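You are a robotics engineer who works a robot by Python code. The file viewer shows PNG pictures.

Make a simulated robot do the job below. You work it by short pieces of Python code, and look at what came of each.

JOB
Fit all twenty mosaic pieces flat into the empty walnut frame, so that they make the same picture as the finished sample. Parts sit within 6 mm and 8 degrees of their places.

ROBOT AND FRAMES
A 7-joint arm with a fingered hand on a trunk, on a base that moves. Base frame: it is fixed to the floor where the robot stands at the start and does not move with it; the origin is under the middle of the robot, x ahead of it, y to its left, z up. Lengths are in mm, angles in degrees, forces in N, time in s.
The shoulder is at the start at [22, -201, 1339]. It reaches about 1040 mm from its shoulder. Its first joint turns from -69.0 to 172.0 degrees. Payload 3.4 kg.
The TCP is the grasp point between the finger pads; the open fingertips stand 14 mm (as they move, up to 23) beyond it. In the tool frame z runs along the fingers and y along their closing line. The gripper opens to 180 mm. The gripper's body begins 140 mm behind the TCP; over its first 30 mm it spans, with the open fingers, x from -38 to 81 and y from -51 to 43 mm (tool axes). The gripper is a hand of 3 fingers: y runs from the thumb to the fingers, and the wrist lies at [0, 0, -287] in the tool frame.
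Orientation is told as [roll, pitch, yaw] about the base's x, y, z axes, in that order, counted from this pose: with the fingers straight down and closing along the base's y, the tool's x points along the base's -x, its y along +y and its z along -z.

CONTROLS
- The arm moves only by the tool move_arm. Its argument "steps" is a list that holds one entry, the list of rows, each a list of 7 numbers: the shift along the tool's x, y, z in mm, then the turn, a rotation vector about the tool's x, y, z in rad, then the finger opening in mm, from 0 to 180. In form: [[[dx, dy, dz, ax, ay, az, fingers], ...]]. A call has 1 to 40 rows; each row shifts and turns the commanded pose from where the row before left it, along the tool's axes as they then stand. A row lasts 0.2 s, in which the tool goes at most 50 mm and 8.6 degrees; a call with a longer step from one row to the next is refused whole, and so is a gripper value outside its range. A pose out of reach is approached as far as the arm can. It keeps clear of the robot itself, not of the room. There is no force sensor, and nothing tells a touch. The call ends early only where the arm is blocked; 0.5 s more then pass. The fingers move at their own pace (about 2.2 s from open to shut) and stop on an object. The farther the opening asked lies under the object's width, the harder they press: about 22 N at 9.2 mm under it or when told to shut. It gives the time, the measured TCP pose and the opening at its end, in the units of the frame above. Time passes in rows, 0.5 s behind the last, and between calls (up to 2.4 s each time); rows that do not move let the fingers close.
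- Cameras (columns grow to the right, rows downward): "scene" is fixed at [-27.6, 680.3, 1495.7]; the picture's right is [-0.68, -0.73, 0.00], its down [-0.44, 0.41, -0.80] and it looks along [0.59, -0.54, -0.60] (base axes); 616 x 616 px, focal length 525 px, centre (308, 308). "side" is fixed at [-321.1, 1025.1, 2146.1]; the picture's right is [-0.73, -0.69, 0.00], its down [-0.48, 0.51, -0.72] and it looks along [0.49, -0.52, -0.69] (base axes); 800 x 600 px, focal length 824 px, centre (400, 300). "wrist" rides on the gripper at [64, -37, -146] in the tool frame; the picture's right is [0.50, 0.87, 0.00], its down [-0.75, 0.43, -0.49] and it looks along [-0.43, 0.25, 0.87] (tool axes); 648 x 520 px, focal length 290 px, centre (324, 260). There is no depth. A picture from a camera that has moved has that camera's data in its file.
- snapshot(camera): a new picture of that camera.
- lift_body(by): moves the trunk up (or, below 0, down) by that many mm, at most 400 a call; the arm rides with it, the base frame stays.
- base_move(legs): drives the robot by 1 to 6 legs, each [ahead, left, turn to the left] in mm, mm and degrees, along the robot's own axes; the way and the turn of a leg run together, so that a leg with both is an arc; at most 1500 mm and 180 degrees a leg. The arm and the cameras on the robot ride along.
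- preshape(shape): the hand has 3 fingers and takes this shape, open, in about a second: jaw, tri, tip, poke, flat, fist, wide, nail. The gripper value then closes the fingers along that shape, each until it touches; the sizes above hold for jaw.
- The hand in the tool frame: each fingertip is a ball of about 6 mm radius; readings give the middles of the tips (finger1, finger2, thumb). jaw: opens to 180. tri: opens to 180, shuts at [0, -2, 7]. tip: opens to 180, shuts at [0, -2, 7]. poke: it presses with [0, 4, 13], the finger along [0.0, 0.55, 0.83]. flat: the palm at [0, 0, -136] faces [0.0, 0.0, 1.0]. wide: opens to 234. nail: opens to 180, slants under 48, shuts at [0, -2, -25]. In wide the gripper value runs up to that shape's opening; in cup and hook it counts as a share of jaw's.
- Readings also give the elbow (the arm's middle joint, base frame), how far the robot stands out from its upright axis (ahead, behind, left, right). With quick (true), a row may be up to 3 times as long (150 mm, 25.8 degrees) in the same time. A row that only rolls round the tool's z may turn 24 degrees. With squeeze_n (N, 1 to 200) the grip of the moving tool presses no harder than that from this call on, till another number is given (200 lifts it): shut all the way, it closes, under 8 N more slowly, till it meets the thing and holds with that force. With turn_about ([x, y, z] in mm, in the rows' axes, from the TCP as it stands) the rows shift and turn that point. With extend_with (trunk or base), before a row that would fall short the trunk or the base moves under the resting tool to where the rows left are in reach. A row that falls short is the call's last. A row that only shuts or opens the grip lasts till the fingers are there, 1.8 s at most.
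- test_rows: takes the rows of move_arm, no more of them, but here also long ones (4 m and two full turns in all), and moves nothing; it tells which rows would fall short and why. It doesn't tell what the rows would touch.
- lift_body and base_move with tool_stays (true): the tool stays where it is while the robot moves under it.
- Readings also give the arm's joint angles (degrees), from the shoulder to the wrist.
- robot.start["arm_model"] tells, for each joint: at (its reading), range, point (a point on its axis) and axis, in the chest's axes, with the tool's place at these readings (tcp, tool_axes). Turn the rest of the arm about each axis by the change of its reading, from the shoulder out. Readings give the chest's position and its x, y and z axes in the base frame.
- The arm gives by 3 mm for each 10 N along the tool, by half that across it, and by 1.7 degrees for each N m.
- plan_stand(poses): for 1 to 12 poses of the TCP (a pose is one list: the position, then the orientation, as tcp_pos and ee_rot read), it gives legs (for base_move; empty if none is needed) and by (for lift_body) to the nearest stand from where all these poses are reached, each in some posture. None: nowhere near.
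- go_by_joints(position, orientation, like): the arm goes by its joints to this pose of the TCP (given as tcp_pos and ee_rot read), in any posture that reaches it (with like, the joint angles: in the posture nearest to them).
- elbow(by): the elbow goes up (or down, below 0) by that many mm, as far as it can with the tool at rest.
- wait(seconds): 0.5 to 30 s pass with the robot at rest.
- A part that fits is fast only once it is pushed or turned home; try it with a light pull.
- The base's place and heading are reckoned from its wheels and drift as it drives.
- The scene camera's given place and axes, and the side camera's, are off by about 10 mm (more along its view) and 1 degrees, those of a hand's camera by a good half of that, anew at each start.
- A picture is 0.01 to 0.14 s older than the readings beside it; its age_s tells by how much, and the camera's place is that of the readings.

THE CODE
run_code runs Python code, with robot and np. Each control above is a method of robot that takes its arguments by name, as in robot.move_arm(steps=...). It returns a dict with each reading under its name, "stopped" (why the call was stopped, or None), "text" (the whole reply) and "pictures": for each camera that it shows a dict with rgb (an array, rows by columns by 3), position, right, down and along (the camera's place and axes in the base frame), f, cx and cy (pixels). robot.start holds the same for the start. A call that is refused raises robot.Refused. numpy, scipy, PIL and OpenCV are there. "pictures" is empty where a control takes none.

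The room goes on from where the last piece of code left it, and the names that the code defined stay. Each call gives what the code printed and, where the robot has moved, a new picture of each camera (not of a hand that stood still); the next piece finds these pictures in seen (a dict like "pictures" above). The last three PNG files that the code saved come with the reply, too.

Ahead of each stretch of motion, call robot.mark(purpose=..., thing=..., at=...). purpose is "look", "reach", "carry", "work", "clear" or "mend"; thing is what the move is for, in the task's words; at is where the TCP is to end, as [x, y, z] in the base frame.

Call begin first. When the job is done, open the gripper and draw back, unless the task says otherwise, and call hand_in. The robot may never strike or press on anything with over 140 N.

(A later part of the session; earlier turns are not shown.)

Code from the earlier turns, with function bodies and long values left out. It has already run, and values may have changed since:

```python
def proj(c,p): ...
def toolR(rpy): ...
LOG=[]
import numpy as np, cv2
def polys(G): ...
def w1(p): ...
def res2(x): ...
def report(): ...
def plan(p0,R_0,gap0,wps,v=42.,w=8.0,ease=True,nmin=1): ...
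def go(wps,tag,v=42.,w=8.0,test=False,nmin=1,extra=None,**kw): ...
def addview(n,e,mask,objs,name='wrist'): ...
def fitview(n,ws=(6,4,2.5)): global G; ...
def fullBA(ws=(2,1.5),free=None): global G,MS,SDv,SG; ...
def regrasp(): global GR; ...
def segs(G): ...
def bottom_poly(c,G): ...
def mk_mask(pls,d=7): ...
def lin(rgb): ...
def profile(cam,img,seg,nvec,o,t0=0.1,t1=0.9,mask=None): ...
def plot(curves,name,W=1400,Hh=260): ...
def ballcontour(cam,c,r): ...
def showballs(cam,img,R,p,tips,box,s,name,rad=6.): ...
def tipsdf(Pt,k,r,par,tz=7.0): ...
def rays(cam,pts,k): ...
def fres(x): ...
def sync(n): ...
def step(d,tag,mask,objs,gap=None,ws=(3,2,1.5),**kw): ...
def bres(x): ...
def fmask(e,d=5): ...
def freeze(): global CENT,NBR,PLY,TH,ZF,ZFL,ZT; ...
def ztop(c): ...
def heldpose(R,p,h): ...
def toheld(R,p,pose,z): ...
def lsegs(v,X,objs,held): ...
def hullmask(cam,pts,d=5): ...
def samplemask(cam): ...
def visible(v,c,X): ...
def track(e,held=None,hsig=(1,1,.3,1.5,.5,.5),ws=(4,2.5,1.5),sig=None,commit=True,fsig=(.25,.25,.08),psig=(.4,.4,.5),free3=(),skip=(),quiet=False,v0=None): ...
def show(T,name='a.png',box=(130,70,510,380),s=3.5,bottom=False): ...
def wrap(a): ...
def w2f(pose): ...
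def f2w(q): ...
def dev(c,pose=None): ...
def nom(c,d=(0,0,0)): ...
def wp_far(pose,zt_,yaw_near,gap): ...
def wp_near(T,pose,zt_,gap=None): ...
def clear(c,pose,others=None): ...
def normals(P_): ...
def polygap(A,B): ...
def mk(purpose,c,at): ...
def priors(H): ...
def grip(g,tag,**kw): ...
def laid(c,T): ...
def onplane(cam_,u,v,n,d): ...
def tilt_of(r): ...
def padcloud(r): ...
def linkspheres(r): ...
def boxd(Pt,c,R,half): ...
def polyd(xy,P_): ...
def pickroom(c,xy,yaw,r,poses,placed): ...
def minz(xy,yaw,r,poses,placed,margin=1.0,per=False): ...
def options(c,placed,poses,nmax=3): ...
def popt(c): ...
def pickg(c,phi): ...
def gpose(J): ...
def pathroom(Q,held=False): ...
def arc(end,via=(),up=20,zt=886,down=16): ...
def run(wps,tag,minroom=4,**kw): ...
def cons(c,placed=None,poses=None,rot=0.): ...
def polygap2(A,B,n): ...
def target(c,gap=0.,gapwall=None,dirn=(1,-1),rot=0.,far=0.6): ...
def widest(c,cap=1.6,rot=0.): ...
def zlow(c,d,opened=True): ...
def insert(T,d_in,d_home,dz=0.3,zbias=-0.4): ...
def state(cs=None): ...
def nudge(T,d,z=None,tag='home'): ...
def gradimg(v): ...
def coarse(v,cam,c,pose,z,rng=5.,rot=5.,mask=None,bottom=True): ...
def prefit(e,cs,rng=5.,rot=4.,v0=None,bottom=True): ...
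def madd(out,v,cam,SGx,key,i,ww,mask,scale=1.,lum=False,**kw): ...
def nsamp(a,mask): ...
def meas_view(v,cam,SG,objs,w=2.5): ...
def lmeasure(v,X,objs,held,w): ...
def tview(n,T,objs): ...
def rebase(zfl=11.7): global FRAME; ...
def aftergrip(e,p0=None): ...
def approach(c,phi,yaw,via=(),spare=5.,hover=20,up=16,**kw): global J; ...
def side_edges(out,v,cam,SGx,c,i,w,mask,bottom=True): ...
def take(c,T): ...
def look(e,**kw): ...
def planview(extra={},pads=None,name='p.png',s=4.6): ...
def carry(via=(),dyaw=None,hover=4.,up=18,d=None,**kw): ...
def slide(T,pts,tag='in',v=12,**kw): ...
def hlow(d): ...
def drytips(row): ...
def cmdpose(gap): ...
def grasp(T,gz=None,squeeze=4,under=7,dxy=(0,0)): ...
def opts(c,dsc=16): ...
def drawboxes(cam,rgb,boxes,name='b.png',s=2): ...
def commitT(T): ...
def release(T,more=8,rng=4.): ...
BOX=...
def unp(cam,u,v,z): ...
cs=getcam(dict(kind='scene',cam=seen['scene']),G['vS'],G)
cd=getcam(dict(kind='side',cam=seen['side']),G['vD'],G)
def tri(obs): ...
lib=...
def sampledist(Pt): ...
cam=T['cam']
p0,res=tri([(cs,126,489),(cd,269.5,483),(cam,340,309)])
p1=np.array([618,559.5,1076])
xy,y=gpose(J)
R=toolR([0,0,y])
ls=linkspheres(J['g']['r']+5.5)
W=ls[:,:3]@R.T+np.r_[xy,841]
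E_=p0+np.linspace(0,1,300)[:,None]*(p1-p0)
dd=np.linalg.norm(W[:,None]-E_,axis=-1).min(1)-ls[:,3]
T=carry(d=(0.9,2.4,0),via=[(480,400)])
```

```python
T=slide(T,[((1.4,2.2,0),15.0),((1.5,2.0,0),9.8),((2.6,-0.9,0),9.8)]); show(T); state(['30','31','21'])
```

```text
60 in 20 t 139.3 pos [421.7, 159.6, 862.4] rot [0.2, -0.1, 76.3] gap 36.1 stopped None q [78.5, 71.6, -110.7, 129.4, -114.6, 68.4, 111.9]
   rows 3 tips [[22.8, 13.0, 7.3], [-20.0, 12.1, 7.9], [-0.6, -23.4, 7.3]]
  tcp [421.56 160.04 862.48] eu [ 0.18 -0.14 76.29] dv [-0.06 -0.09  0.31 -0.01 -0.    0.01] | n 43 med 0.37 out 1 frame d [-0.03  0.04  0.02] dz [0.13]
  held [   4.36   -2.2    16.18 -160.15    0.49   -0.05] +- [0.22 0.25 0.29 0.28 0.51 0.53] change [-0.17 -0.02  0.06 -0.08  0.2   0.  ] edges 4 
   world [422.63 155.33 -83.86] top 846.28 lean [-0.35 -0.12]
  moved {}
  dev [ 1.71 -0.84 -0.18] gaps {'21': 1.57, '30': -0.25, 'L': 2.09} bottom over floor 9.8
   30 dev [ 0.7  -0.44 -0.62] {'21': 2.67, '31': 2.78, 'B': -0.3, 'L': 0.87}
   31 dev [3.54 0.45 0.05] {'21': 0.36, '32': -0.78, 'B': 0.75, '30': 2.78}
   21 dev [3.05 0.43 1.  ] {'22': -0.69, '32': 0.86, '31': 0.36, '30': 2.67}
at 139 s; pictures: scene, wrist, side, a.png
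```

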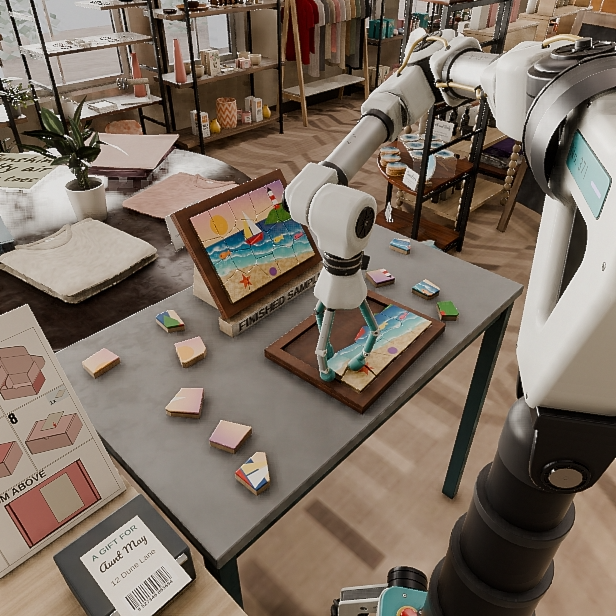

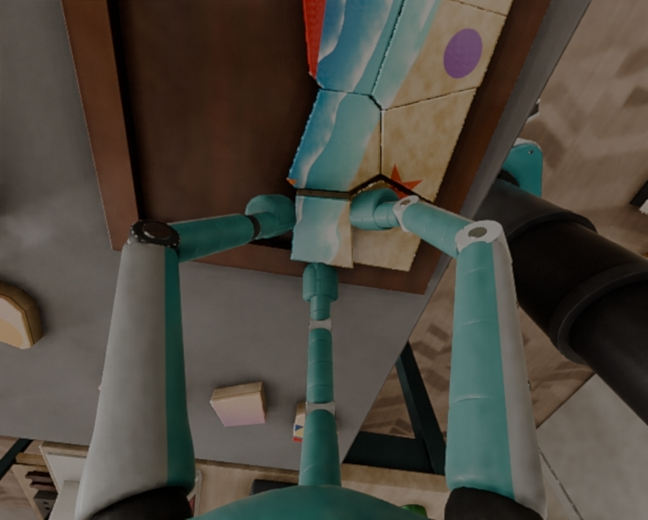

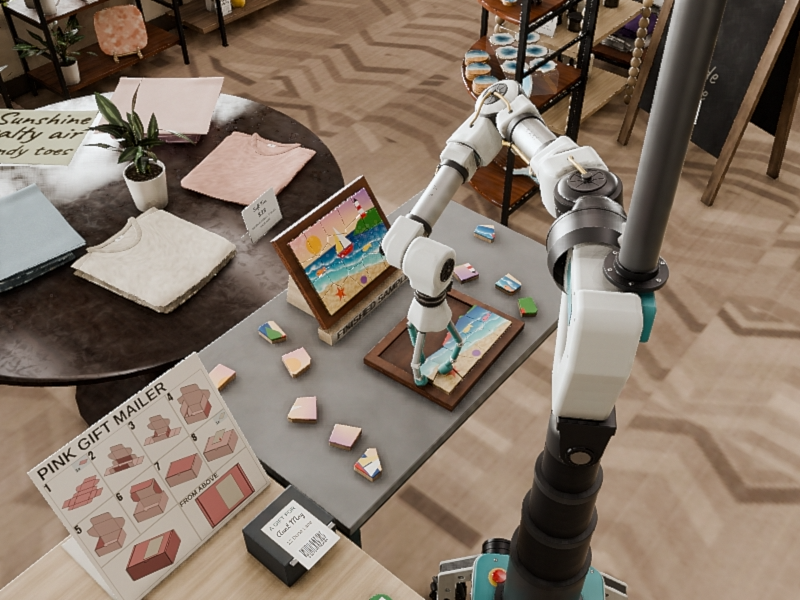

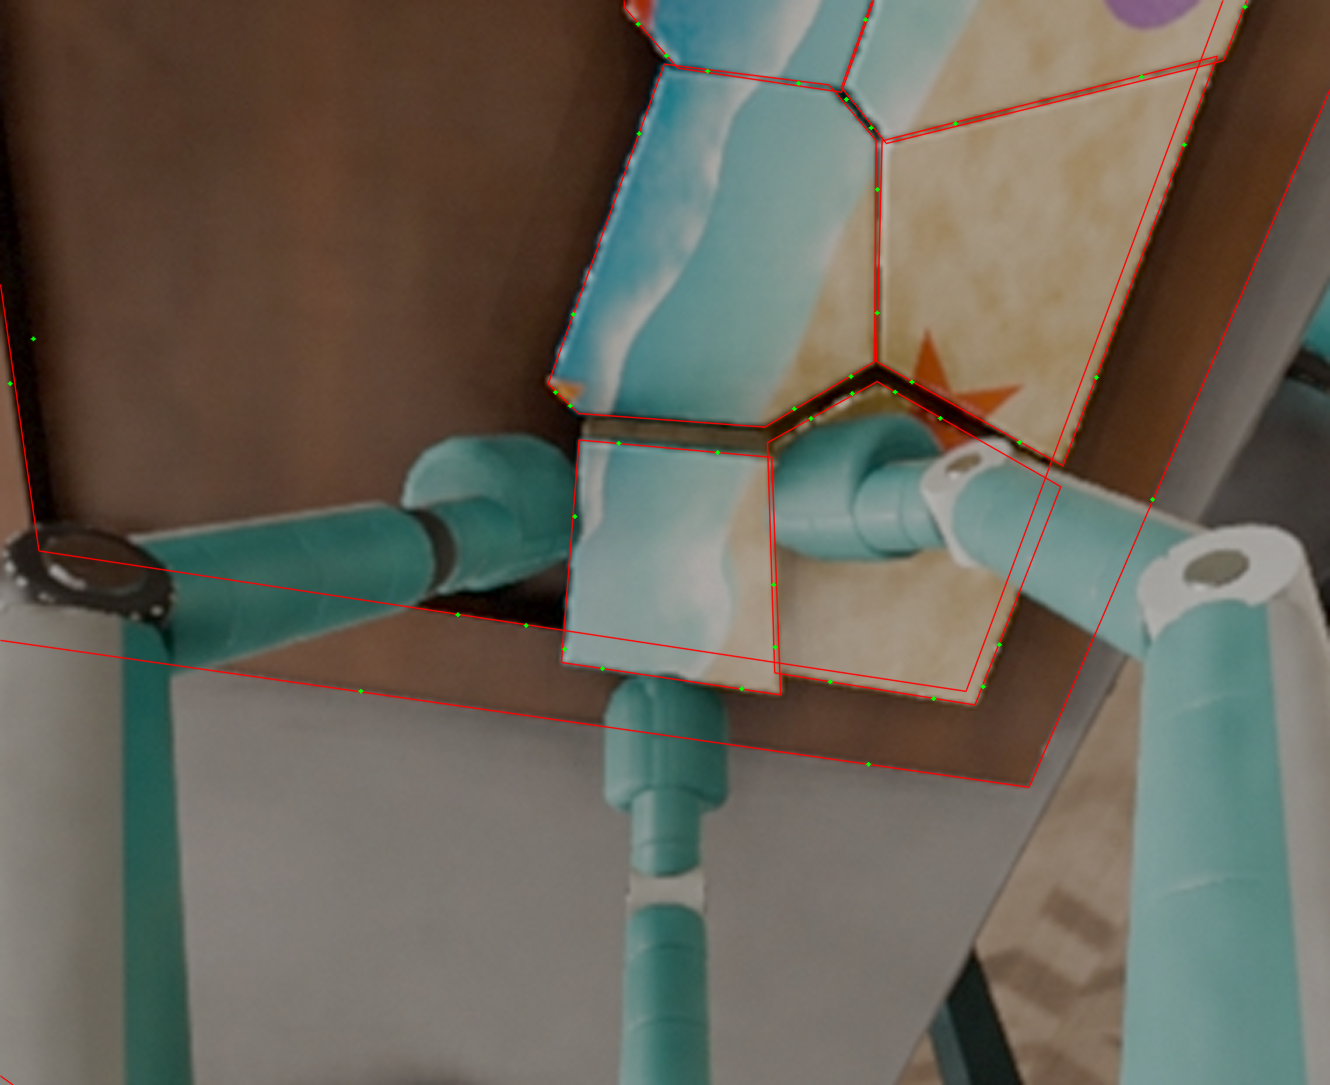

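```python
T=release(T); show(T); opts('14',22)
```

```text
61 open 20 t 140.5 pos [421.5, 159.6, 862.5] rot [0.2, -0.1, 76.3] gap 45.1 stopped None q [78.5, 71.5, -110.7, 129.4, -114.6, 68.5, 111.9]
   tips [[28.2, 16.0, 7.3], [-24.3, 14.1, 7.2], [0.0, -28.4, 6.7]]
  coarse 20 [ 0.8 -2.4  1. ]
  tcp [421.25 160.15 862.56] eu [ 0.19 -0.12 76.34] dv [-0.17  0.    0.3  -0.03  0.    0.03] | n 43 med 0.31 out 1 frame d [-0.02 -0.01 -0.  ] dz [0.16]
  moved {'20': [0.5, 0.5, 0.2]}
   20 dev [3.74 0.3  1.04] {'21': -0.19, '30': -0.08, 'L': 3.91}
phi  56 r 26.8 mg 11.4 off [26.  7. 26.] sc 29 drop [ 1.2  9.1 -4.8] | 111->62 (thumb 56) room 13 frame; 231->182 (thumb 176) room 13 frame; 351->302 (thumb 296) room 13 frame; 
phi  52 r 26.8 mg 12.2 off [30.  3. 22.] sc 34 drop [ 2.2  9.1 -4.8] | 107->58 (thumb 52) room 11 frame; 227->178 (thumb 172) room 11 frame; 347->298 (thumb 292) room 11 frame; 
phi  60 r 26.9 mg 8.7 off [22. 11. 30.] sc 35 drop [-1.   9.1  1.6] | 115->66 (thumb 60) room 17 frame; 235->186 (thumb 180) room 17 frame; 355->306 (thumb 300) room 17 frame; 
phi  48 r 27.0 mg 10.3 off [34.  1. 18.] sc 39 drop [ 2.5  9.1 -4.8] | 103->54 (thumb 48) room 8 frame; 223->174 (thumb 168) room 8 frame; 343->294 (thumb 288) room 8 frame; 
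phi  44 r 27.3 mg 8.3 off [38.  5. 14.] sc 45 drop [ 2.5  9.1 -4.8] | 99->50 (thumb 44) room 4 frame; 219->170 (thumb 164) room 4 frame; 339->290 (thumb 284) room 4 frame; 
phi  64 r 27.1 mg 5.9 off [18. 15. 34.] sc 46 drop [-4.8  9.1  5.6] | 119->70 (thumb 64) room 20 frame; 239->190 (thumb 184) room 20 frame; 359->310 (thumb 304) room 20 frame; 
phi 118 r 28.6 mg 6.3 off [36. 32.  2.] sc 46 drop [ 2.5  9.1 -4.8] | 53->4 (thumb 358) room 2 frame; 173->124 (thumb 118) room 2 frame; 293->244 (thumb 238) room 2 frame;
at 141 s; pictures: scene, wrist, side, a.png
```

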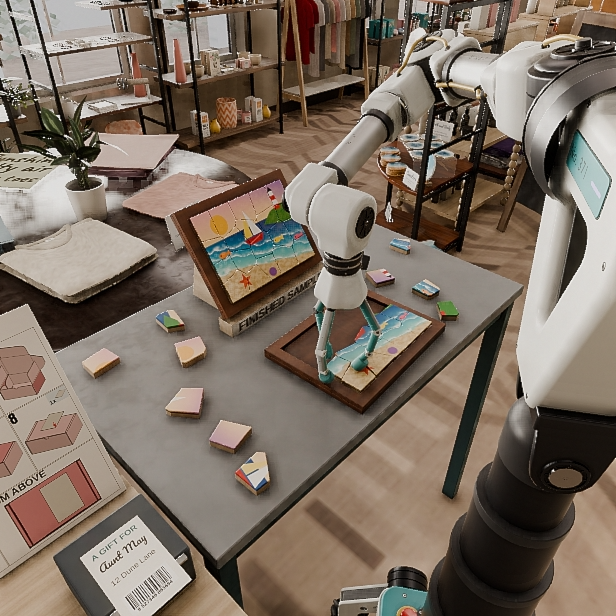

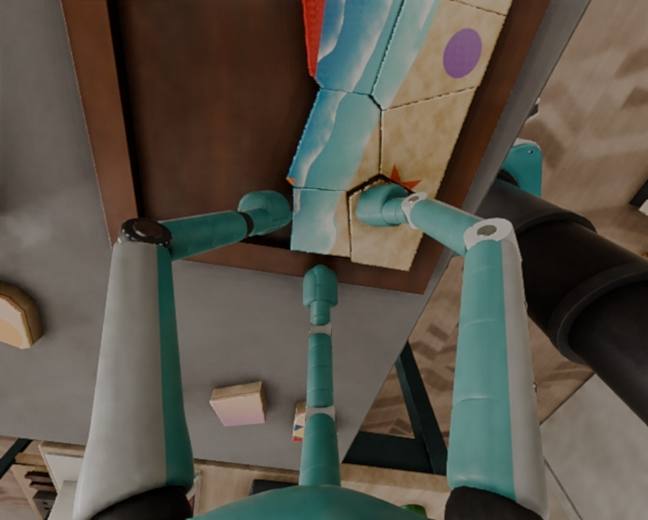

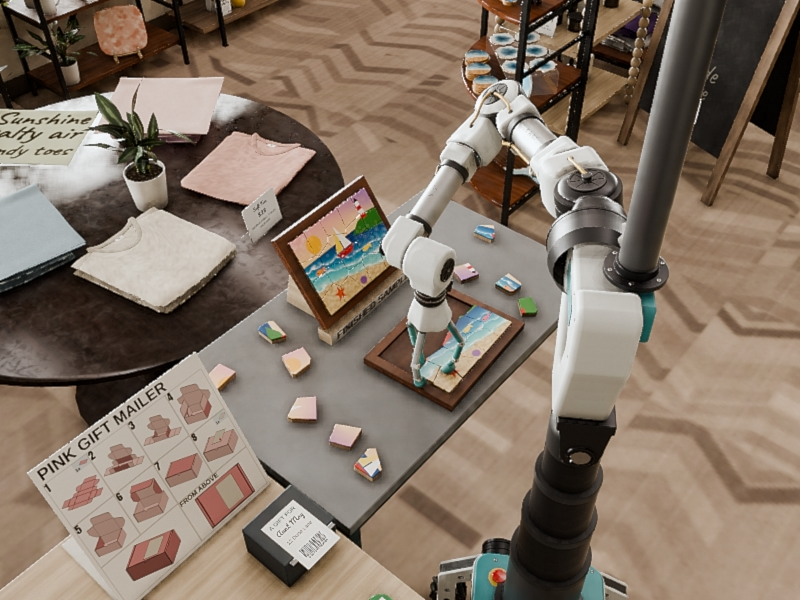

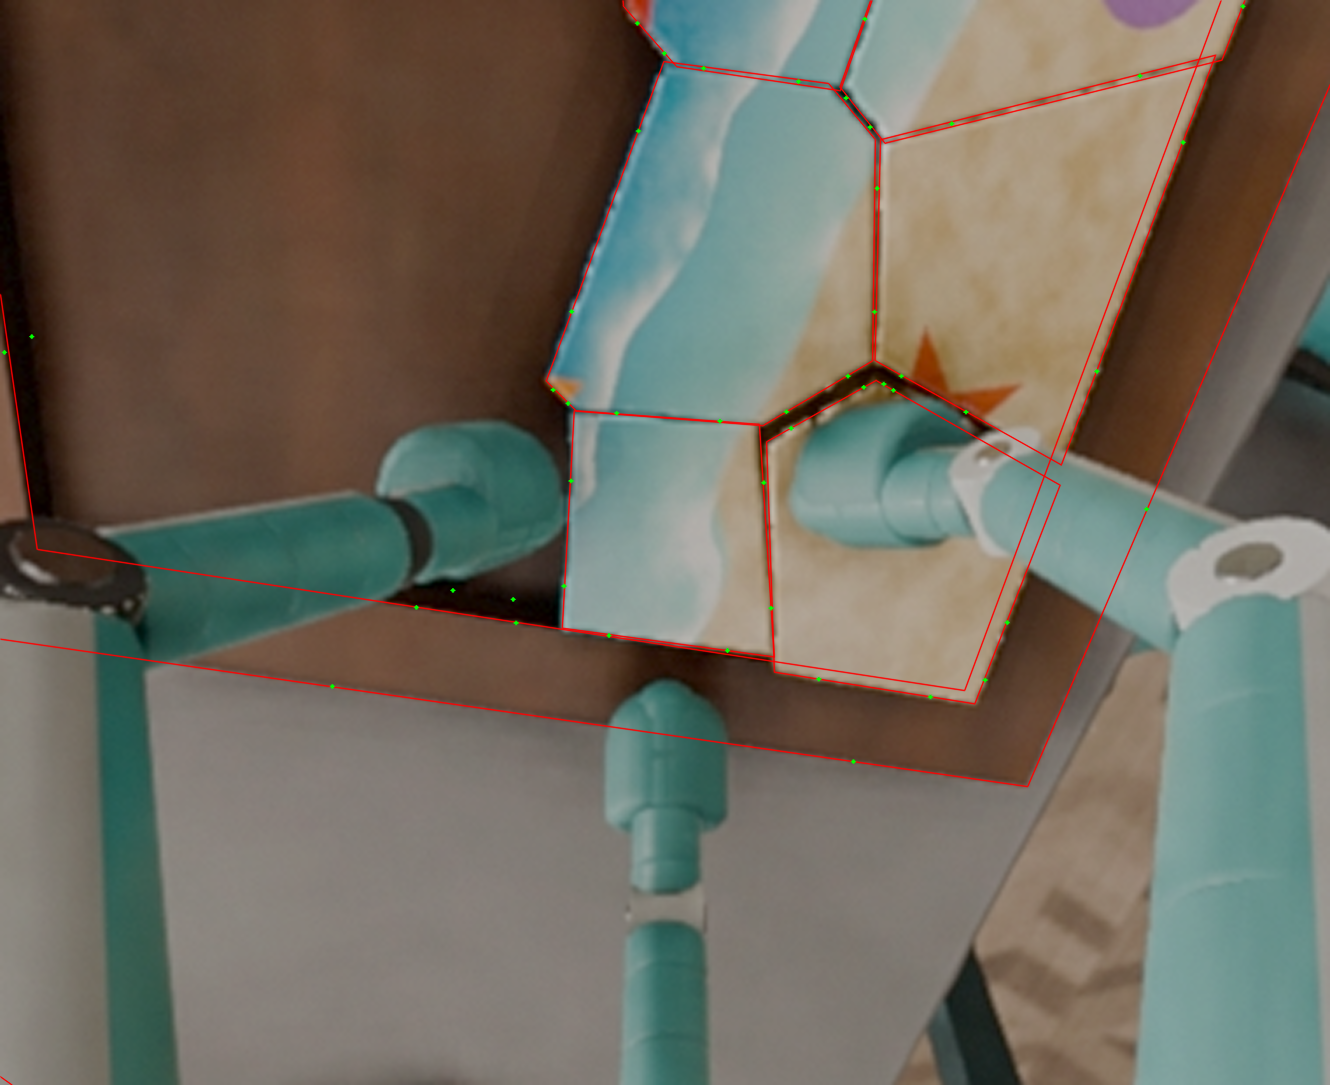

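```python
print(pickg('14',56))
T=approach('14',56,111,spare=6)
if T: show(T); print(LOG[-1]['elbow'])
```

```text
{'score': np.float64(28.635728195900597), 'phi': 56, 'c': array([-1.22, -0.17]), 'r': np.float64(26.774912898231843), 'off': array([25.97,  6.61, 26.12]), 'mg': np.float64(11.380300556144528), 'need': np.float64(6.337530104528559), 'tr': [0, 4, 2], 'cp': array([[ 12.92,  16.09],
       [-22.03,   0.6 ],
       [ 10.53, -18.23]])}
room (np.float64(13.270443823084442), 'frame') yaw 110.63549717982488 open 53.54982579646369
62 above 14 t 144.0 pos [390.5, -151.8, 861.1] rot [0.0, -0.3, 110.3] gap 52.3 stopped None q [68.6, 126.1, -116.4, 124.6, -106.8, 46.7, 16.7]
   rows 11 cmd [ 390.61 -151.59  860.96] 110.64 err [-0.11 -0.21  0.14] tips [[28.1, 17.6, 7.4], [-27.3, 16.3, 7.2], [-0.2, -33.7, 7.6]] chest z 1338.4
  coarse 14 [ 0.  -0.4  0. ]
  tcp [ 390.52 -151.55  861.17] eu [ -0.11  -0.09 110.33] dv [ 0.66  0.01 -0.26 -0.06 -0.08  0.02] | n 36 med 0.26 out 0 frame d [-0.05 -0.33 -0.02] dz [0.68]
  moved {'23': [-0.1, 0.4, -0.4]}
[205.3, -326.9, 1402.0]
at 144 s; pictures: scene, wrist, side, a.png
```

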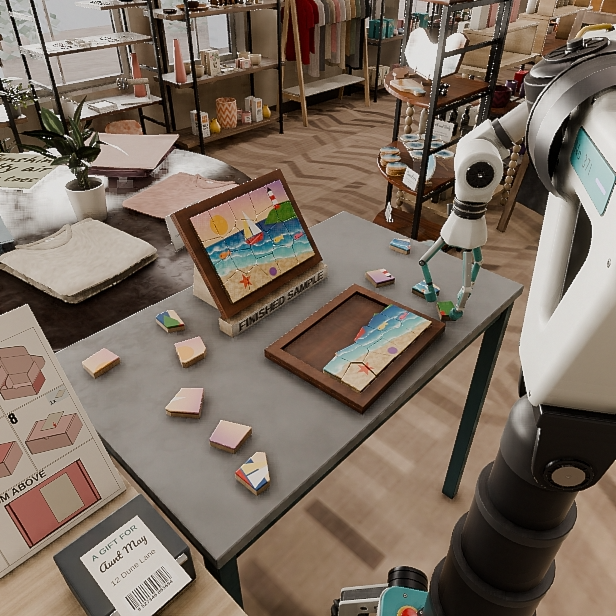

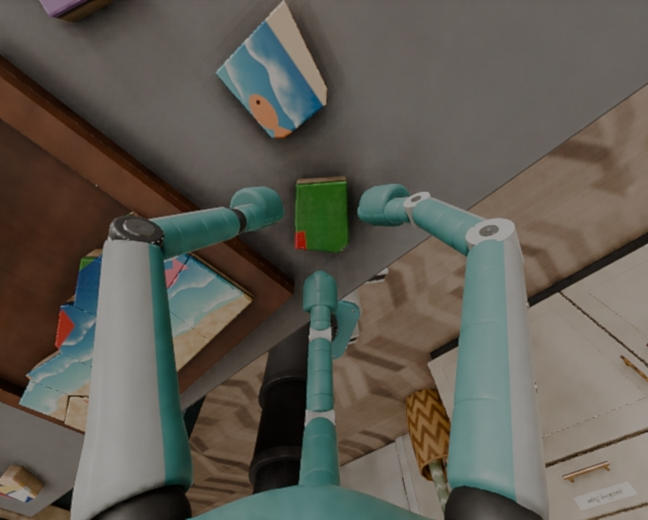

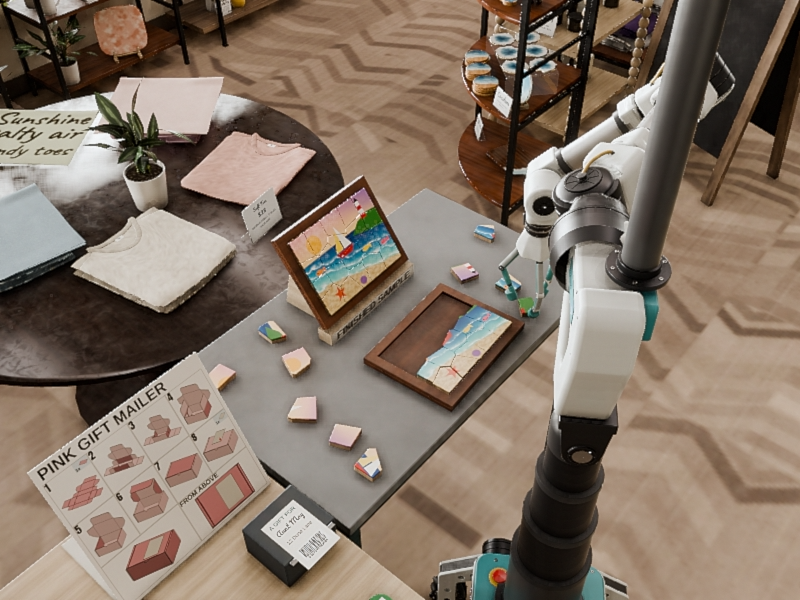

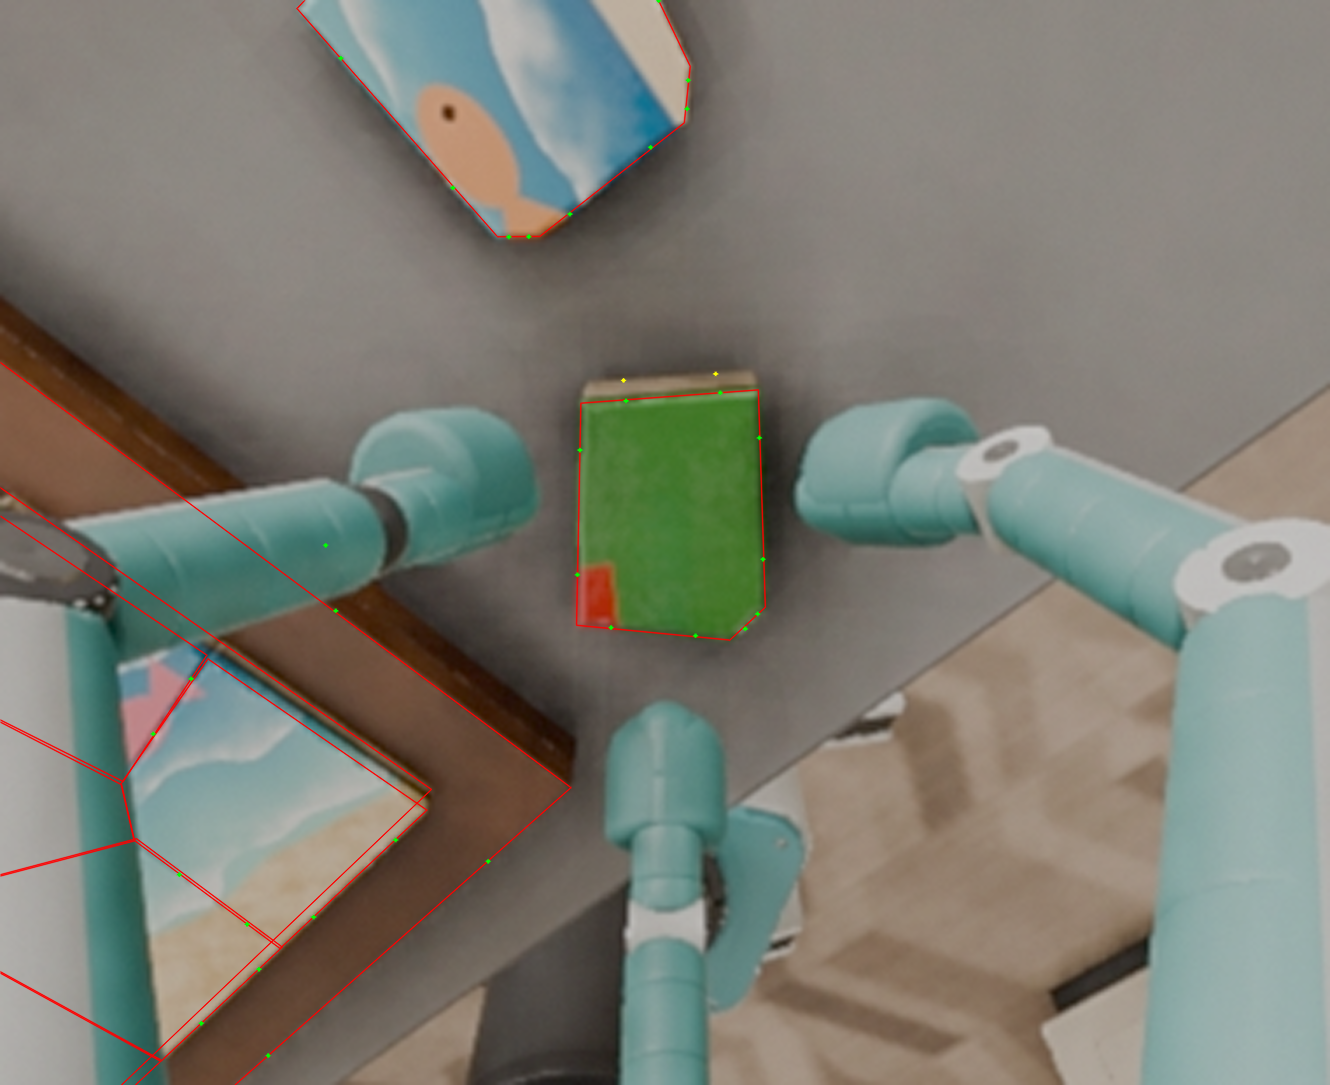

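```python
T=grasp(T,gz=16.6);show(T,box=(245,160,395,305),s=6,bottom=True)
c='14';print(cons(c));print(widest(c),target(c,-.4,1.));pose=nom(c,(-0.8,-2,0));w=wp_far(pose,0,62,0)
planview({c:pose},(np.array(w[:2]),w[3],J['g']['r']-2.8))
```

```text
63 grip 14 t 146.3 pos [389.6, -150.8, 840.9] rot [-0.2, -0.2, 110.6] gap 37.4 stopped None q [69.1, 123.6, -119.4, 122.9, -108.8, 44.3, 18.2]
   rows 6 cmd [ 390.62 -151.94  841.15] 110.98 err [-1.02  1.14 -0.25] tips [[21.7, 13.2, 7.1], [-19.9, 12.6, 6.6], [0.0, -23.9, 6.4]] chest z 1338.4
  coarse 14 [ 0.  -0.8  1. ]
  free fit z,tilt [1.23 1.51 0.42] +- [1.25 1.24 1.21]
  tcp [ 389.49 -151.43  841.66] eu [ -0.21  -0.15 110.82] dv [ 0.15  0.16  1.04  0.01 -0.03  0.15] | n 37 med 0.32 out 0 frame d [ 0.1  -0.37 -0.01] dz [0.45]
  moved {'14': [-0.2, -0.0, -1.1], '23': [-0.2, 0.5, -0.3], '24': [-0.2, 0.4, -0.4]}
held [   2.6    -1.13   16.9  -146.27   -0.21    0.15]
  grip centre in tool [ 1.68 -0.31 16.9 ] width 41.5 read 37.4 edges 6
[('R', array([1., 0.]), np.float64(0.45743662963170095)), ('24', array([-0., -1.]), np.float64(1.5798996464908277)), ('23', array([-0.73, -0.68]), np.float64(-0.030434451524357087))]
(array([-1.14,  3.64,  0.  ]), np.float64(1.6)) [-0.54  0.04  0.  ]
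at 146 s; pictures: scene, wrist, side, a.png, p.png
```

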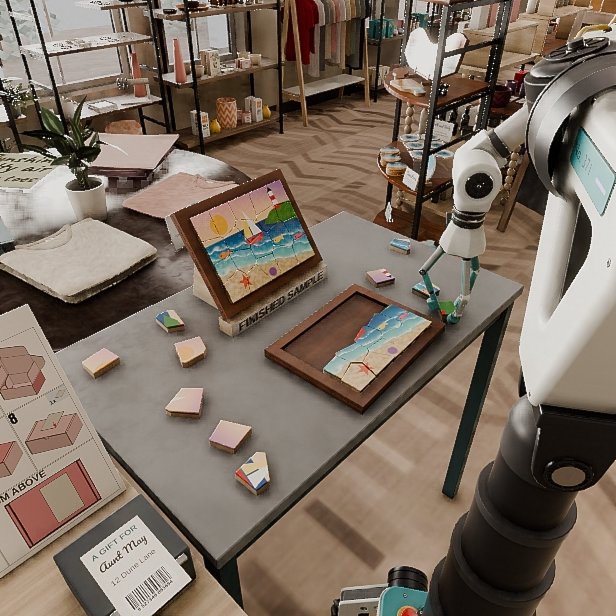

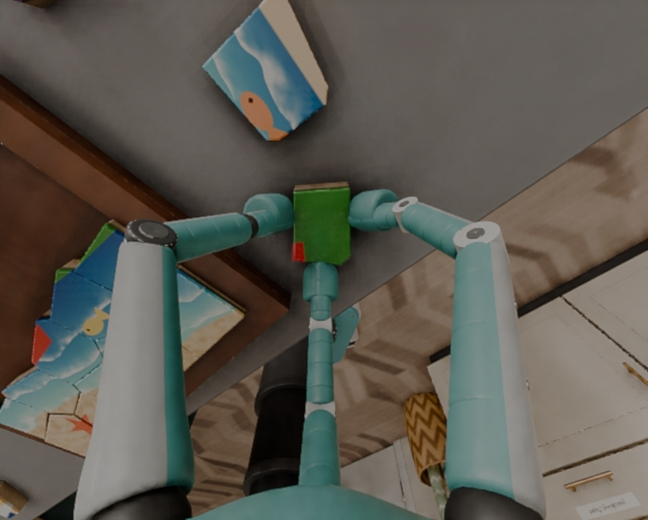

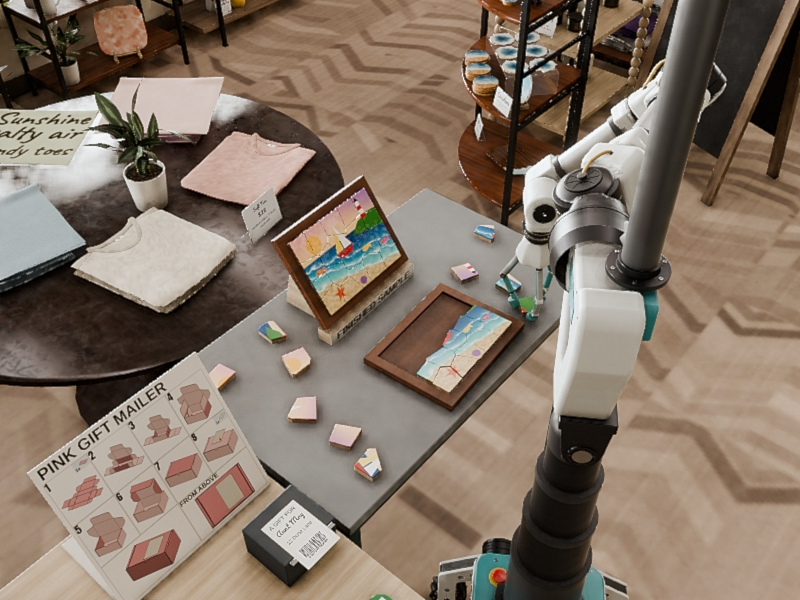

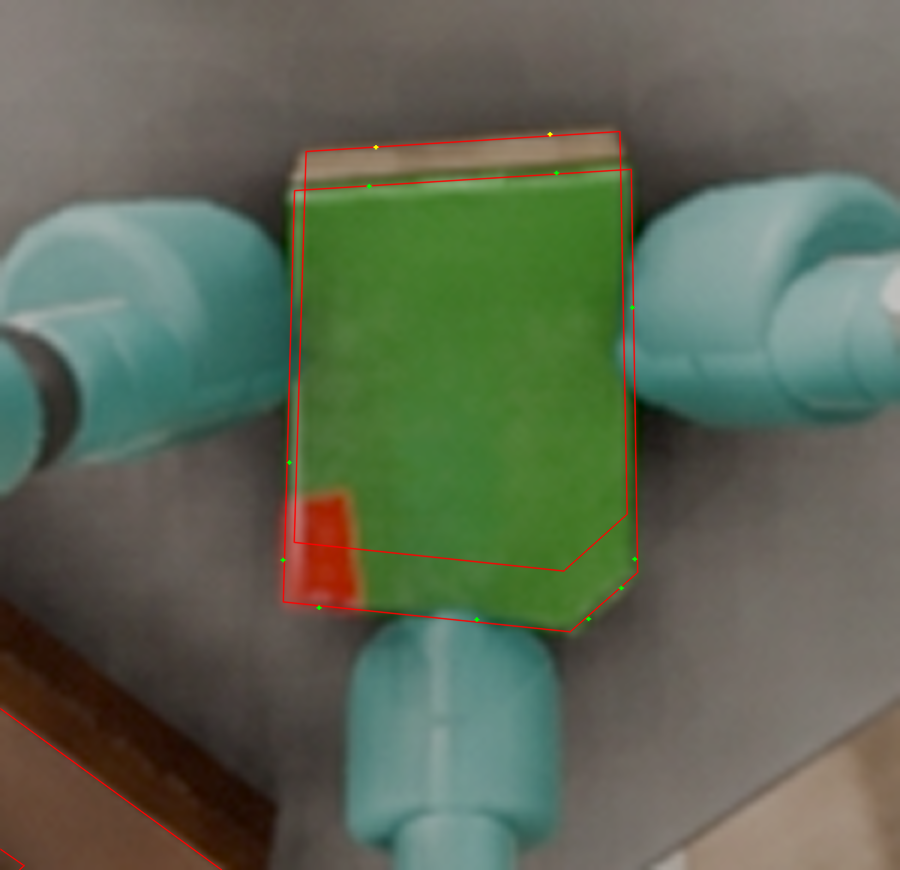

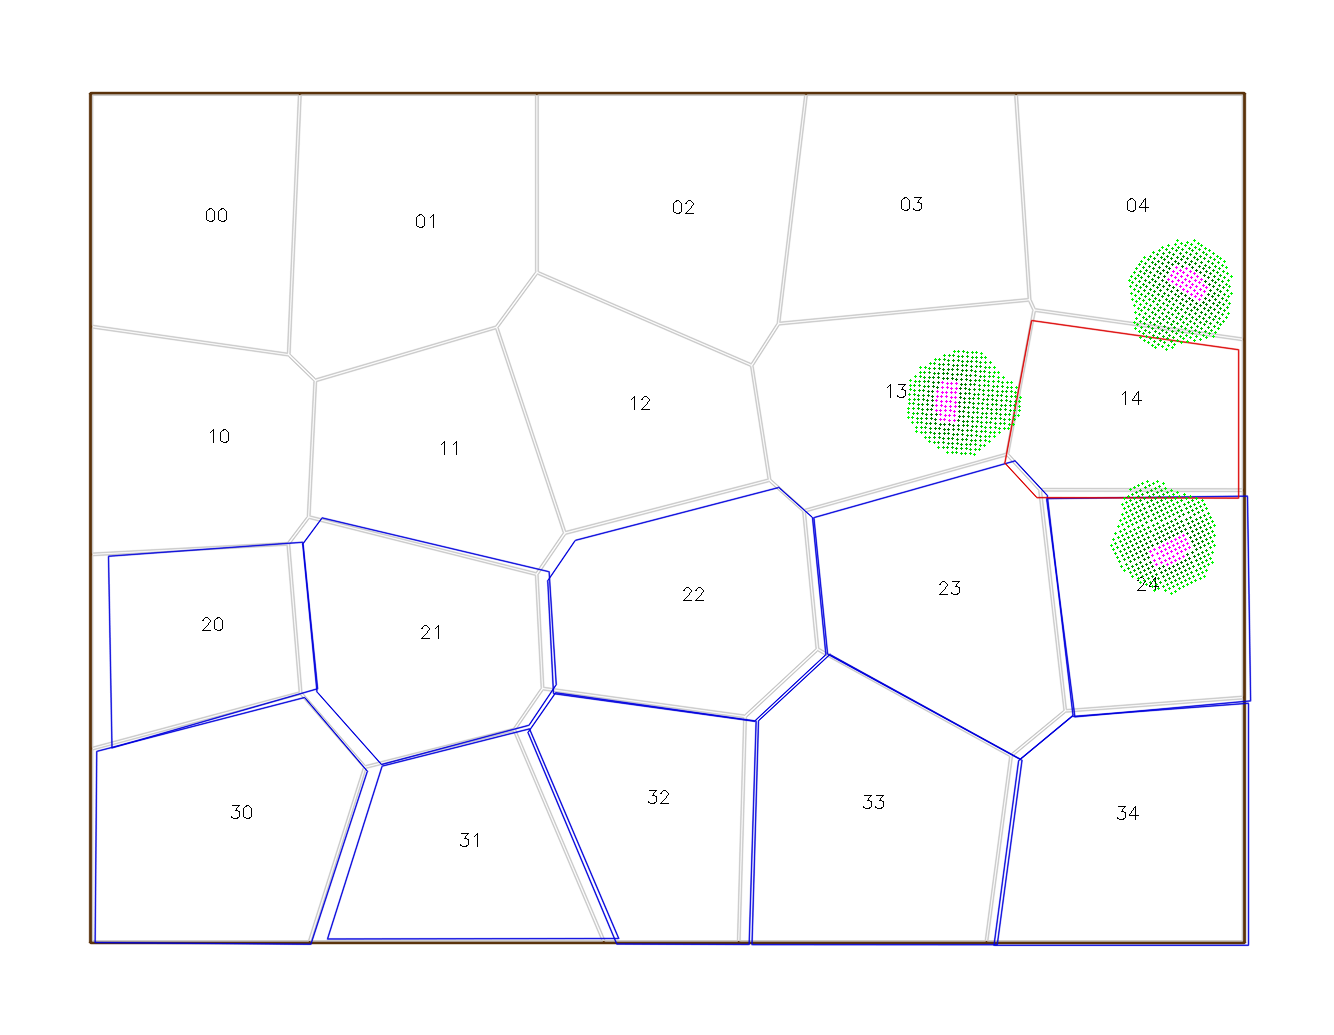

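```python
T=carry(d=(-0.5,2.8,0))
if T: show(T); print([(d,round(hlow(d),1)) for d in [(-0.5,2.8,0),(0,-.4,0)]]); state(['24','23','34'])
```

```text
entry (-0.5, 2.8, 0) {'R': 0.96, '24': 4.39, '23': 1.51} home [ 0.76 -1.22  0.  ]
64 hover 14 t 149.3 pos [496.3, -33.4, 870.2] rot [0.0, 0.2, 62.6] gap 37.8 stopped None q [76.7, 104.3, -108.7, 120.3, -104.7, 61.2, 81.4]
   rows 9 cmd [496.84 -32.26 871.29] 62.59 err [-0.54 -1.14 -1.09] tips [[21.7, 13.2, 7.1], [-20.7, 10.5, 7.2], [0.0, -23.9, 6.4]] chest z 1335.8
  tcp [496.23 -32.68 871.36] eu [-0.04  0.15 62.72] dv [-0.09  0.57  0.79  0.01 -0.11  0.05] | n 44 med 0.37 out 1 frame d [ 0.03 -0.52 -0.03] dz [0.41]
  held [   2.53   -1.7    16.87 -145.63    0.09    0.02] +- [0.24 0.19 0.28 0.25 0.55 0.57] change [-0.07 -0.58 -0.03  0.65  0.29 -0.13] edges 4 
   world [496.58 -35.75 -82.9 ] top 854.49 lean [-0.04  0.21]
  moved {'23': [-0.6, 0.2, -0.2], '24': [0.4, 0.3, 0.3]}
  dev [-0.39  2.75  0.81] gaps {'R': 0.59, '24': 4.12, '23': 2.34} bottom over floor 18.0
[((-0.5, 2.8, 0), np.float64(8.4)), ((0, -0.4, 0), np.float64(8.4))]
   24 dev [ 0.72 -0.89  1.14] {'R': -0.72, '34': 0.37, '23': -0.26}
   23 dev [ 1.15 -1.64 -0.04] {'24': -0.26, '34': -0.2, '33': -0.71, '22': -0.02}
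   34 dev [ 0.81 -0.99  0.3 ] {'23': -0.2, '24': 0.37, 'R': -0.49, 'B': -0.8, '33': -0.6}
at 149 s; pictures: scene, wrist, side, a.png
```

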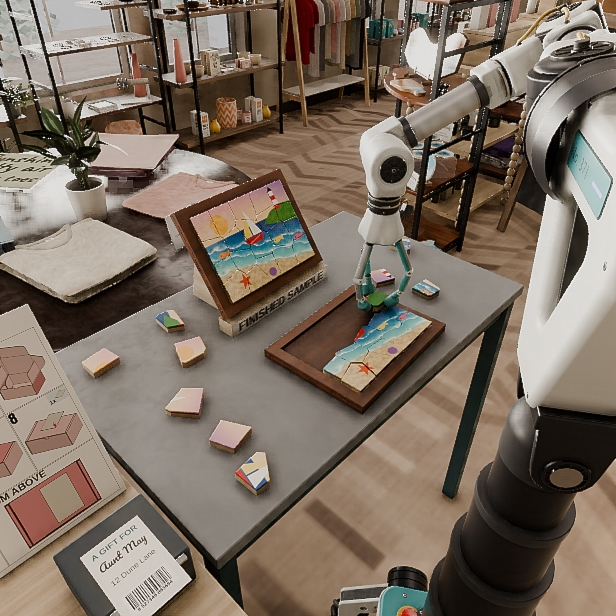

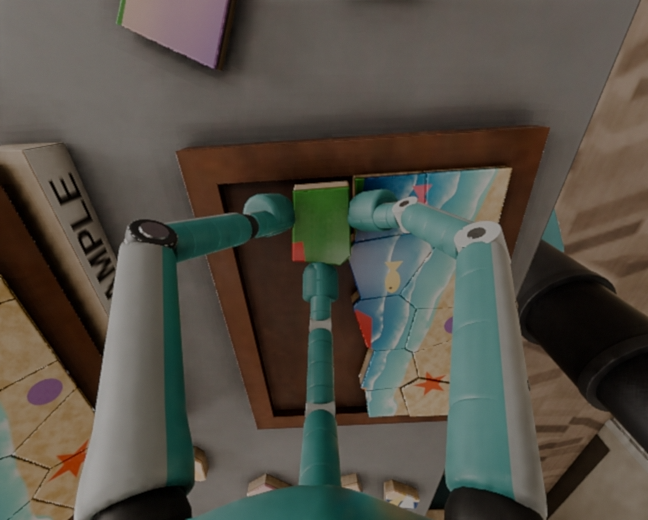

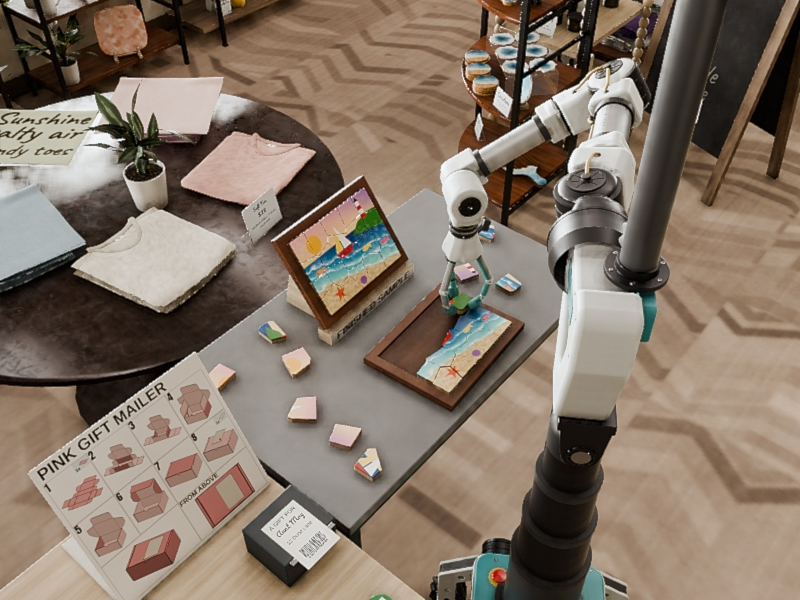

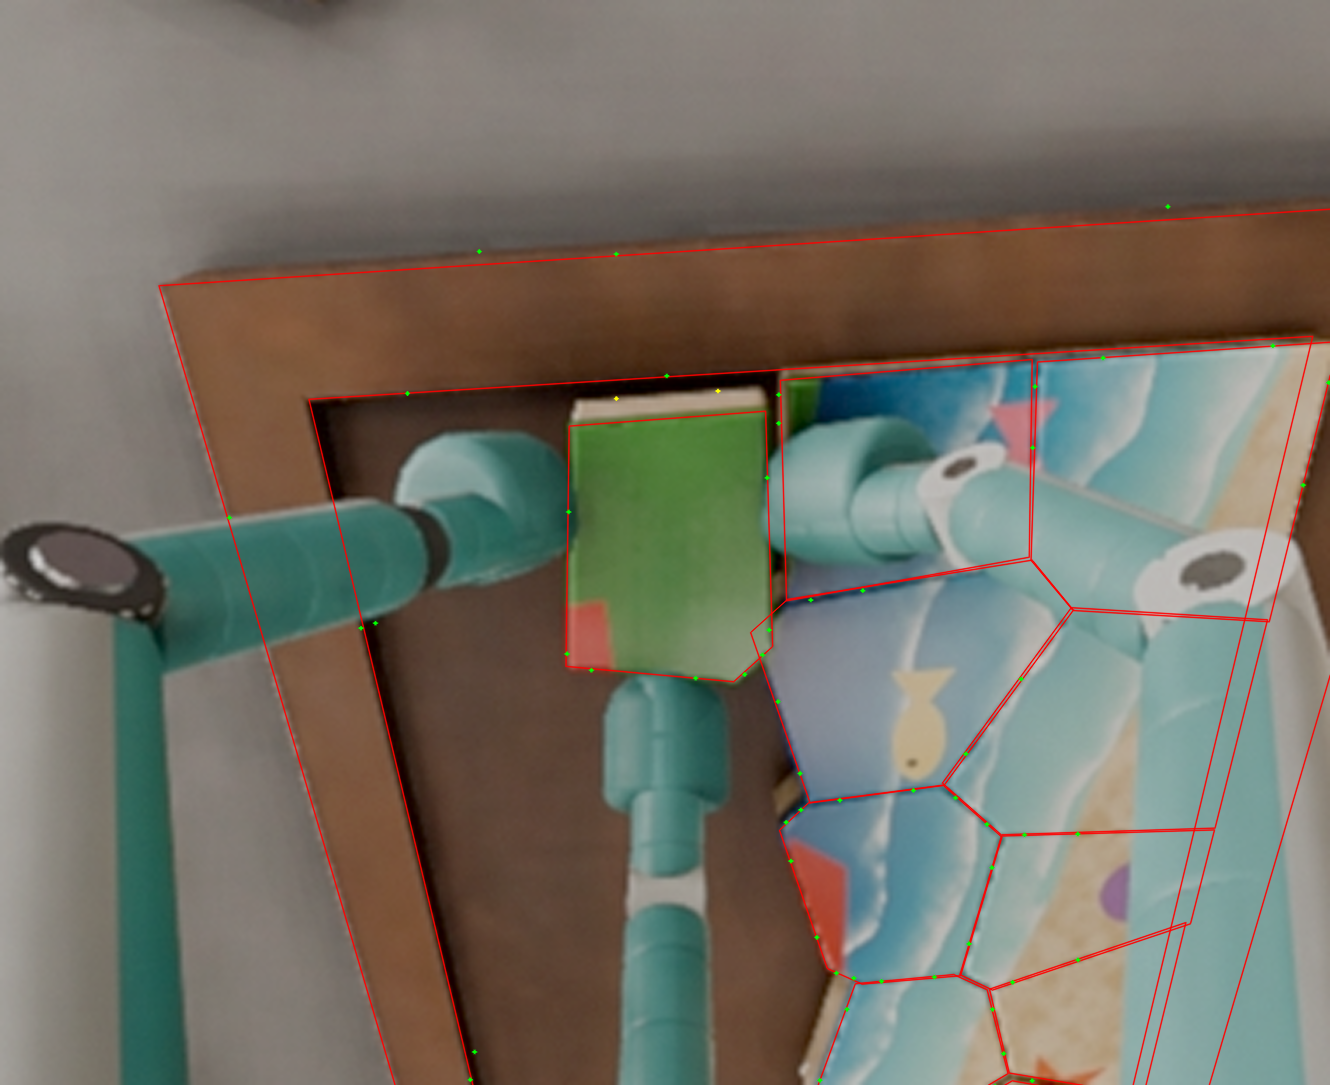

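```python
print(cons('14'))
T=slide(T,[((-0.4,2.6,0),9.0),((-0.3,-0.9,0),9.0)]); show(T); state(['24','23'])
```

```text
[('R', array([1., 0.]), np.float64(0.45743662963170095)), ('24', array([-0., -1.]), np.float64(0.9934820633164887)), ('23', array([-0.73, -0.68]), np.float64(0.8183895097237865))]
65 in 14 t 150.2 pos [493.4, -32.9, 862.4] rot [0.1, 0.1, 61.8] gap 37.4 stopped None q [76.0, 103.8, -109.7, 120.1, -105.5, 59.6, 83.1]
   rows 3 tips [[21.7, 13.2, 7.1], [-20.7, 10.5, 7.2], [0.1, -25.4, 6.9]]
  tcp [492.39 -32.85 862.35] eu [ 0.03  0.12 61.79] dv [-0.31 -0.29  0.02 -0.08 -0.12 -0.02] | n 43 med 0.29 out 1 frame d [-0.04 -0.08  0.  ] dz [0.27]
  held [   2.28   -1.91   16.97 -145.72    0.25   -0.03] +- [0.31 0.22 0.29 0.24 0.55 0.58] change [-0.24 -0.21  0.07 -0.09  0.31 -0.12] edges 4 
   world [492.96 -35.79 -83.92] top 845.38 lean [-0.15  0.18]
  moved {'20': [0.3, 0.3, 0.7], '21': [-0.2, -0.0, -0.6], '23': [-0.9, 1.0, -0.5], '24': [0.8, -1.5, -0.8], '33': [0.4, 0.1, 0.2]}
  dev [-0.81 -0.81 -0.22] gaps {'R': 1.21, '24': -0.22, '23': 0.99} bottom over floor 8.9
   24 dev [ 2.19 -0.26  0.35] {'R': -1.88, '34': 1.12, '23': 2.7}
   23 dev [-0.05 -2.39 -0.54] {'24': 2.7, '34': -0.1, '33': -2.61, '22': -1.0}
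at 150 s; pictures: scene, wrist, side, a.png
```

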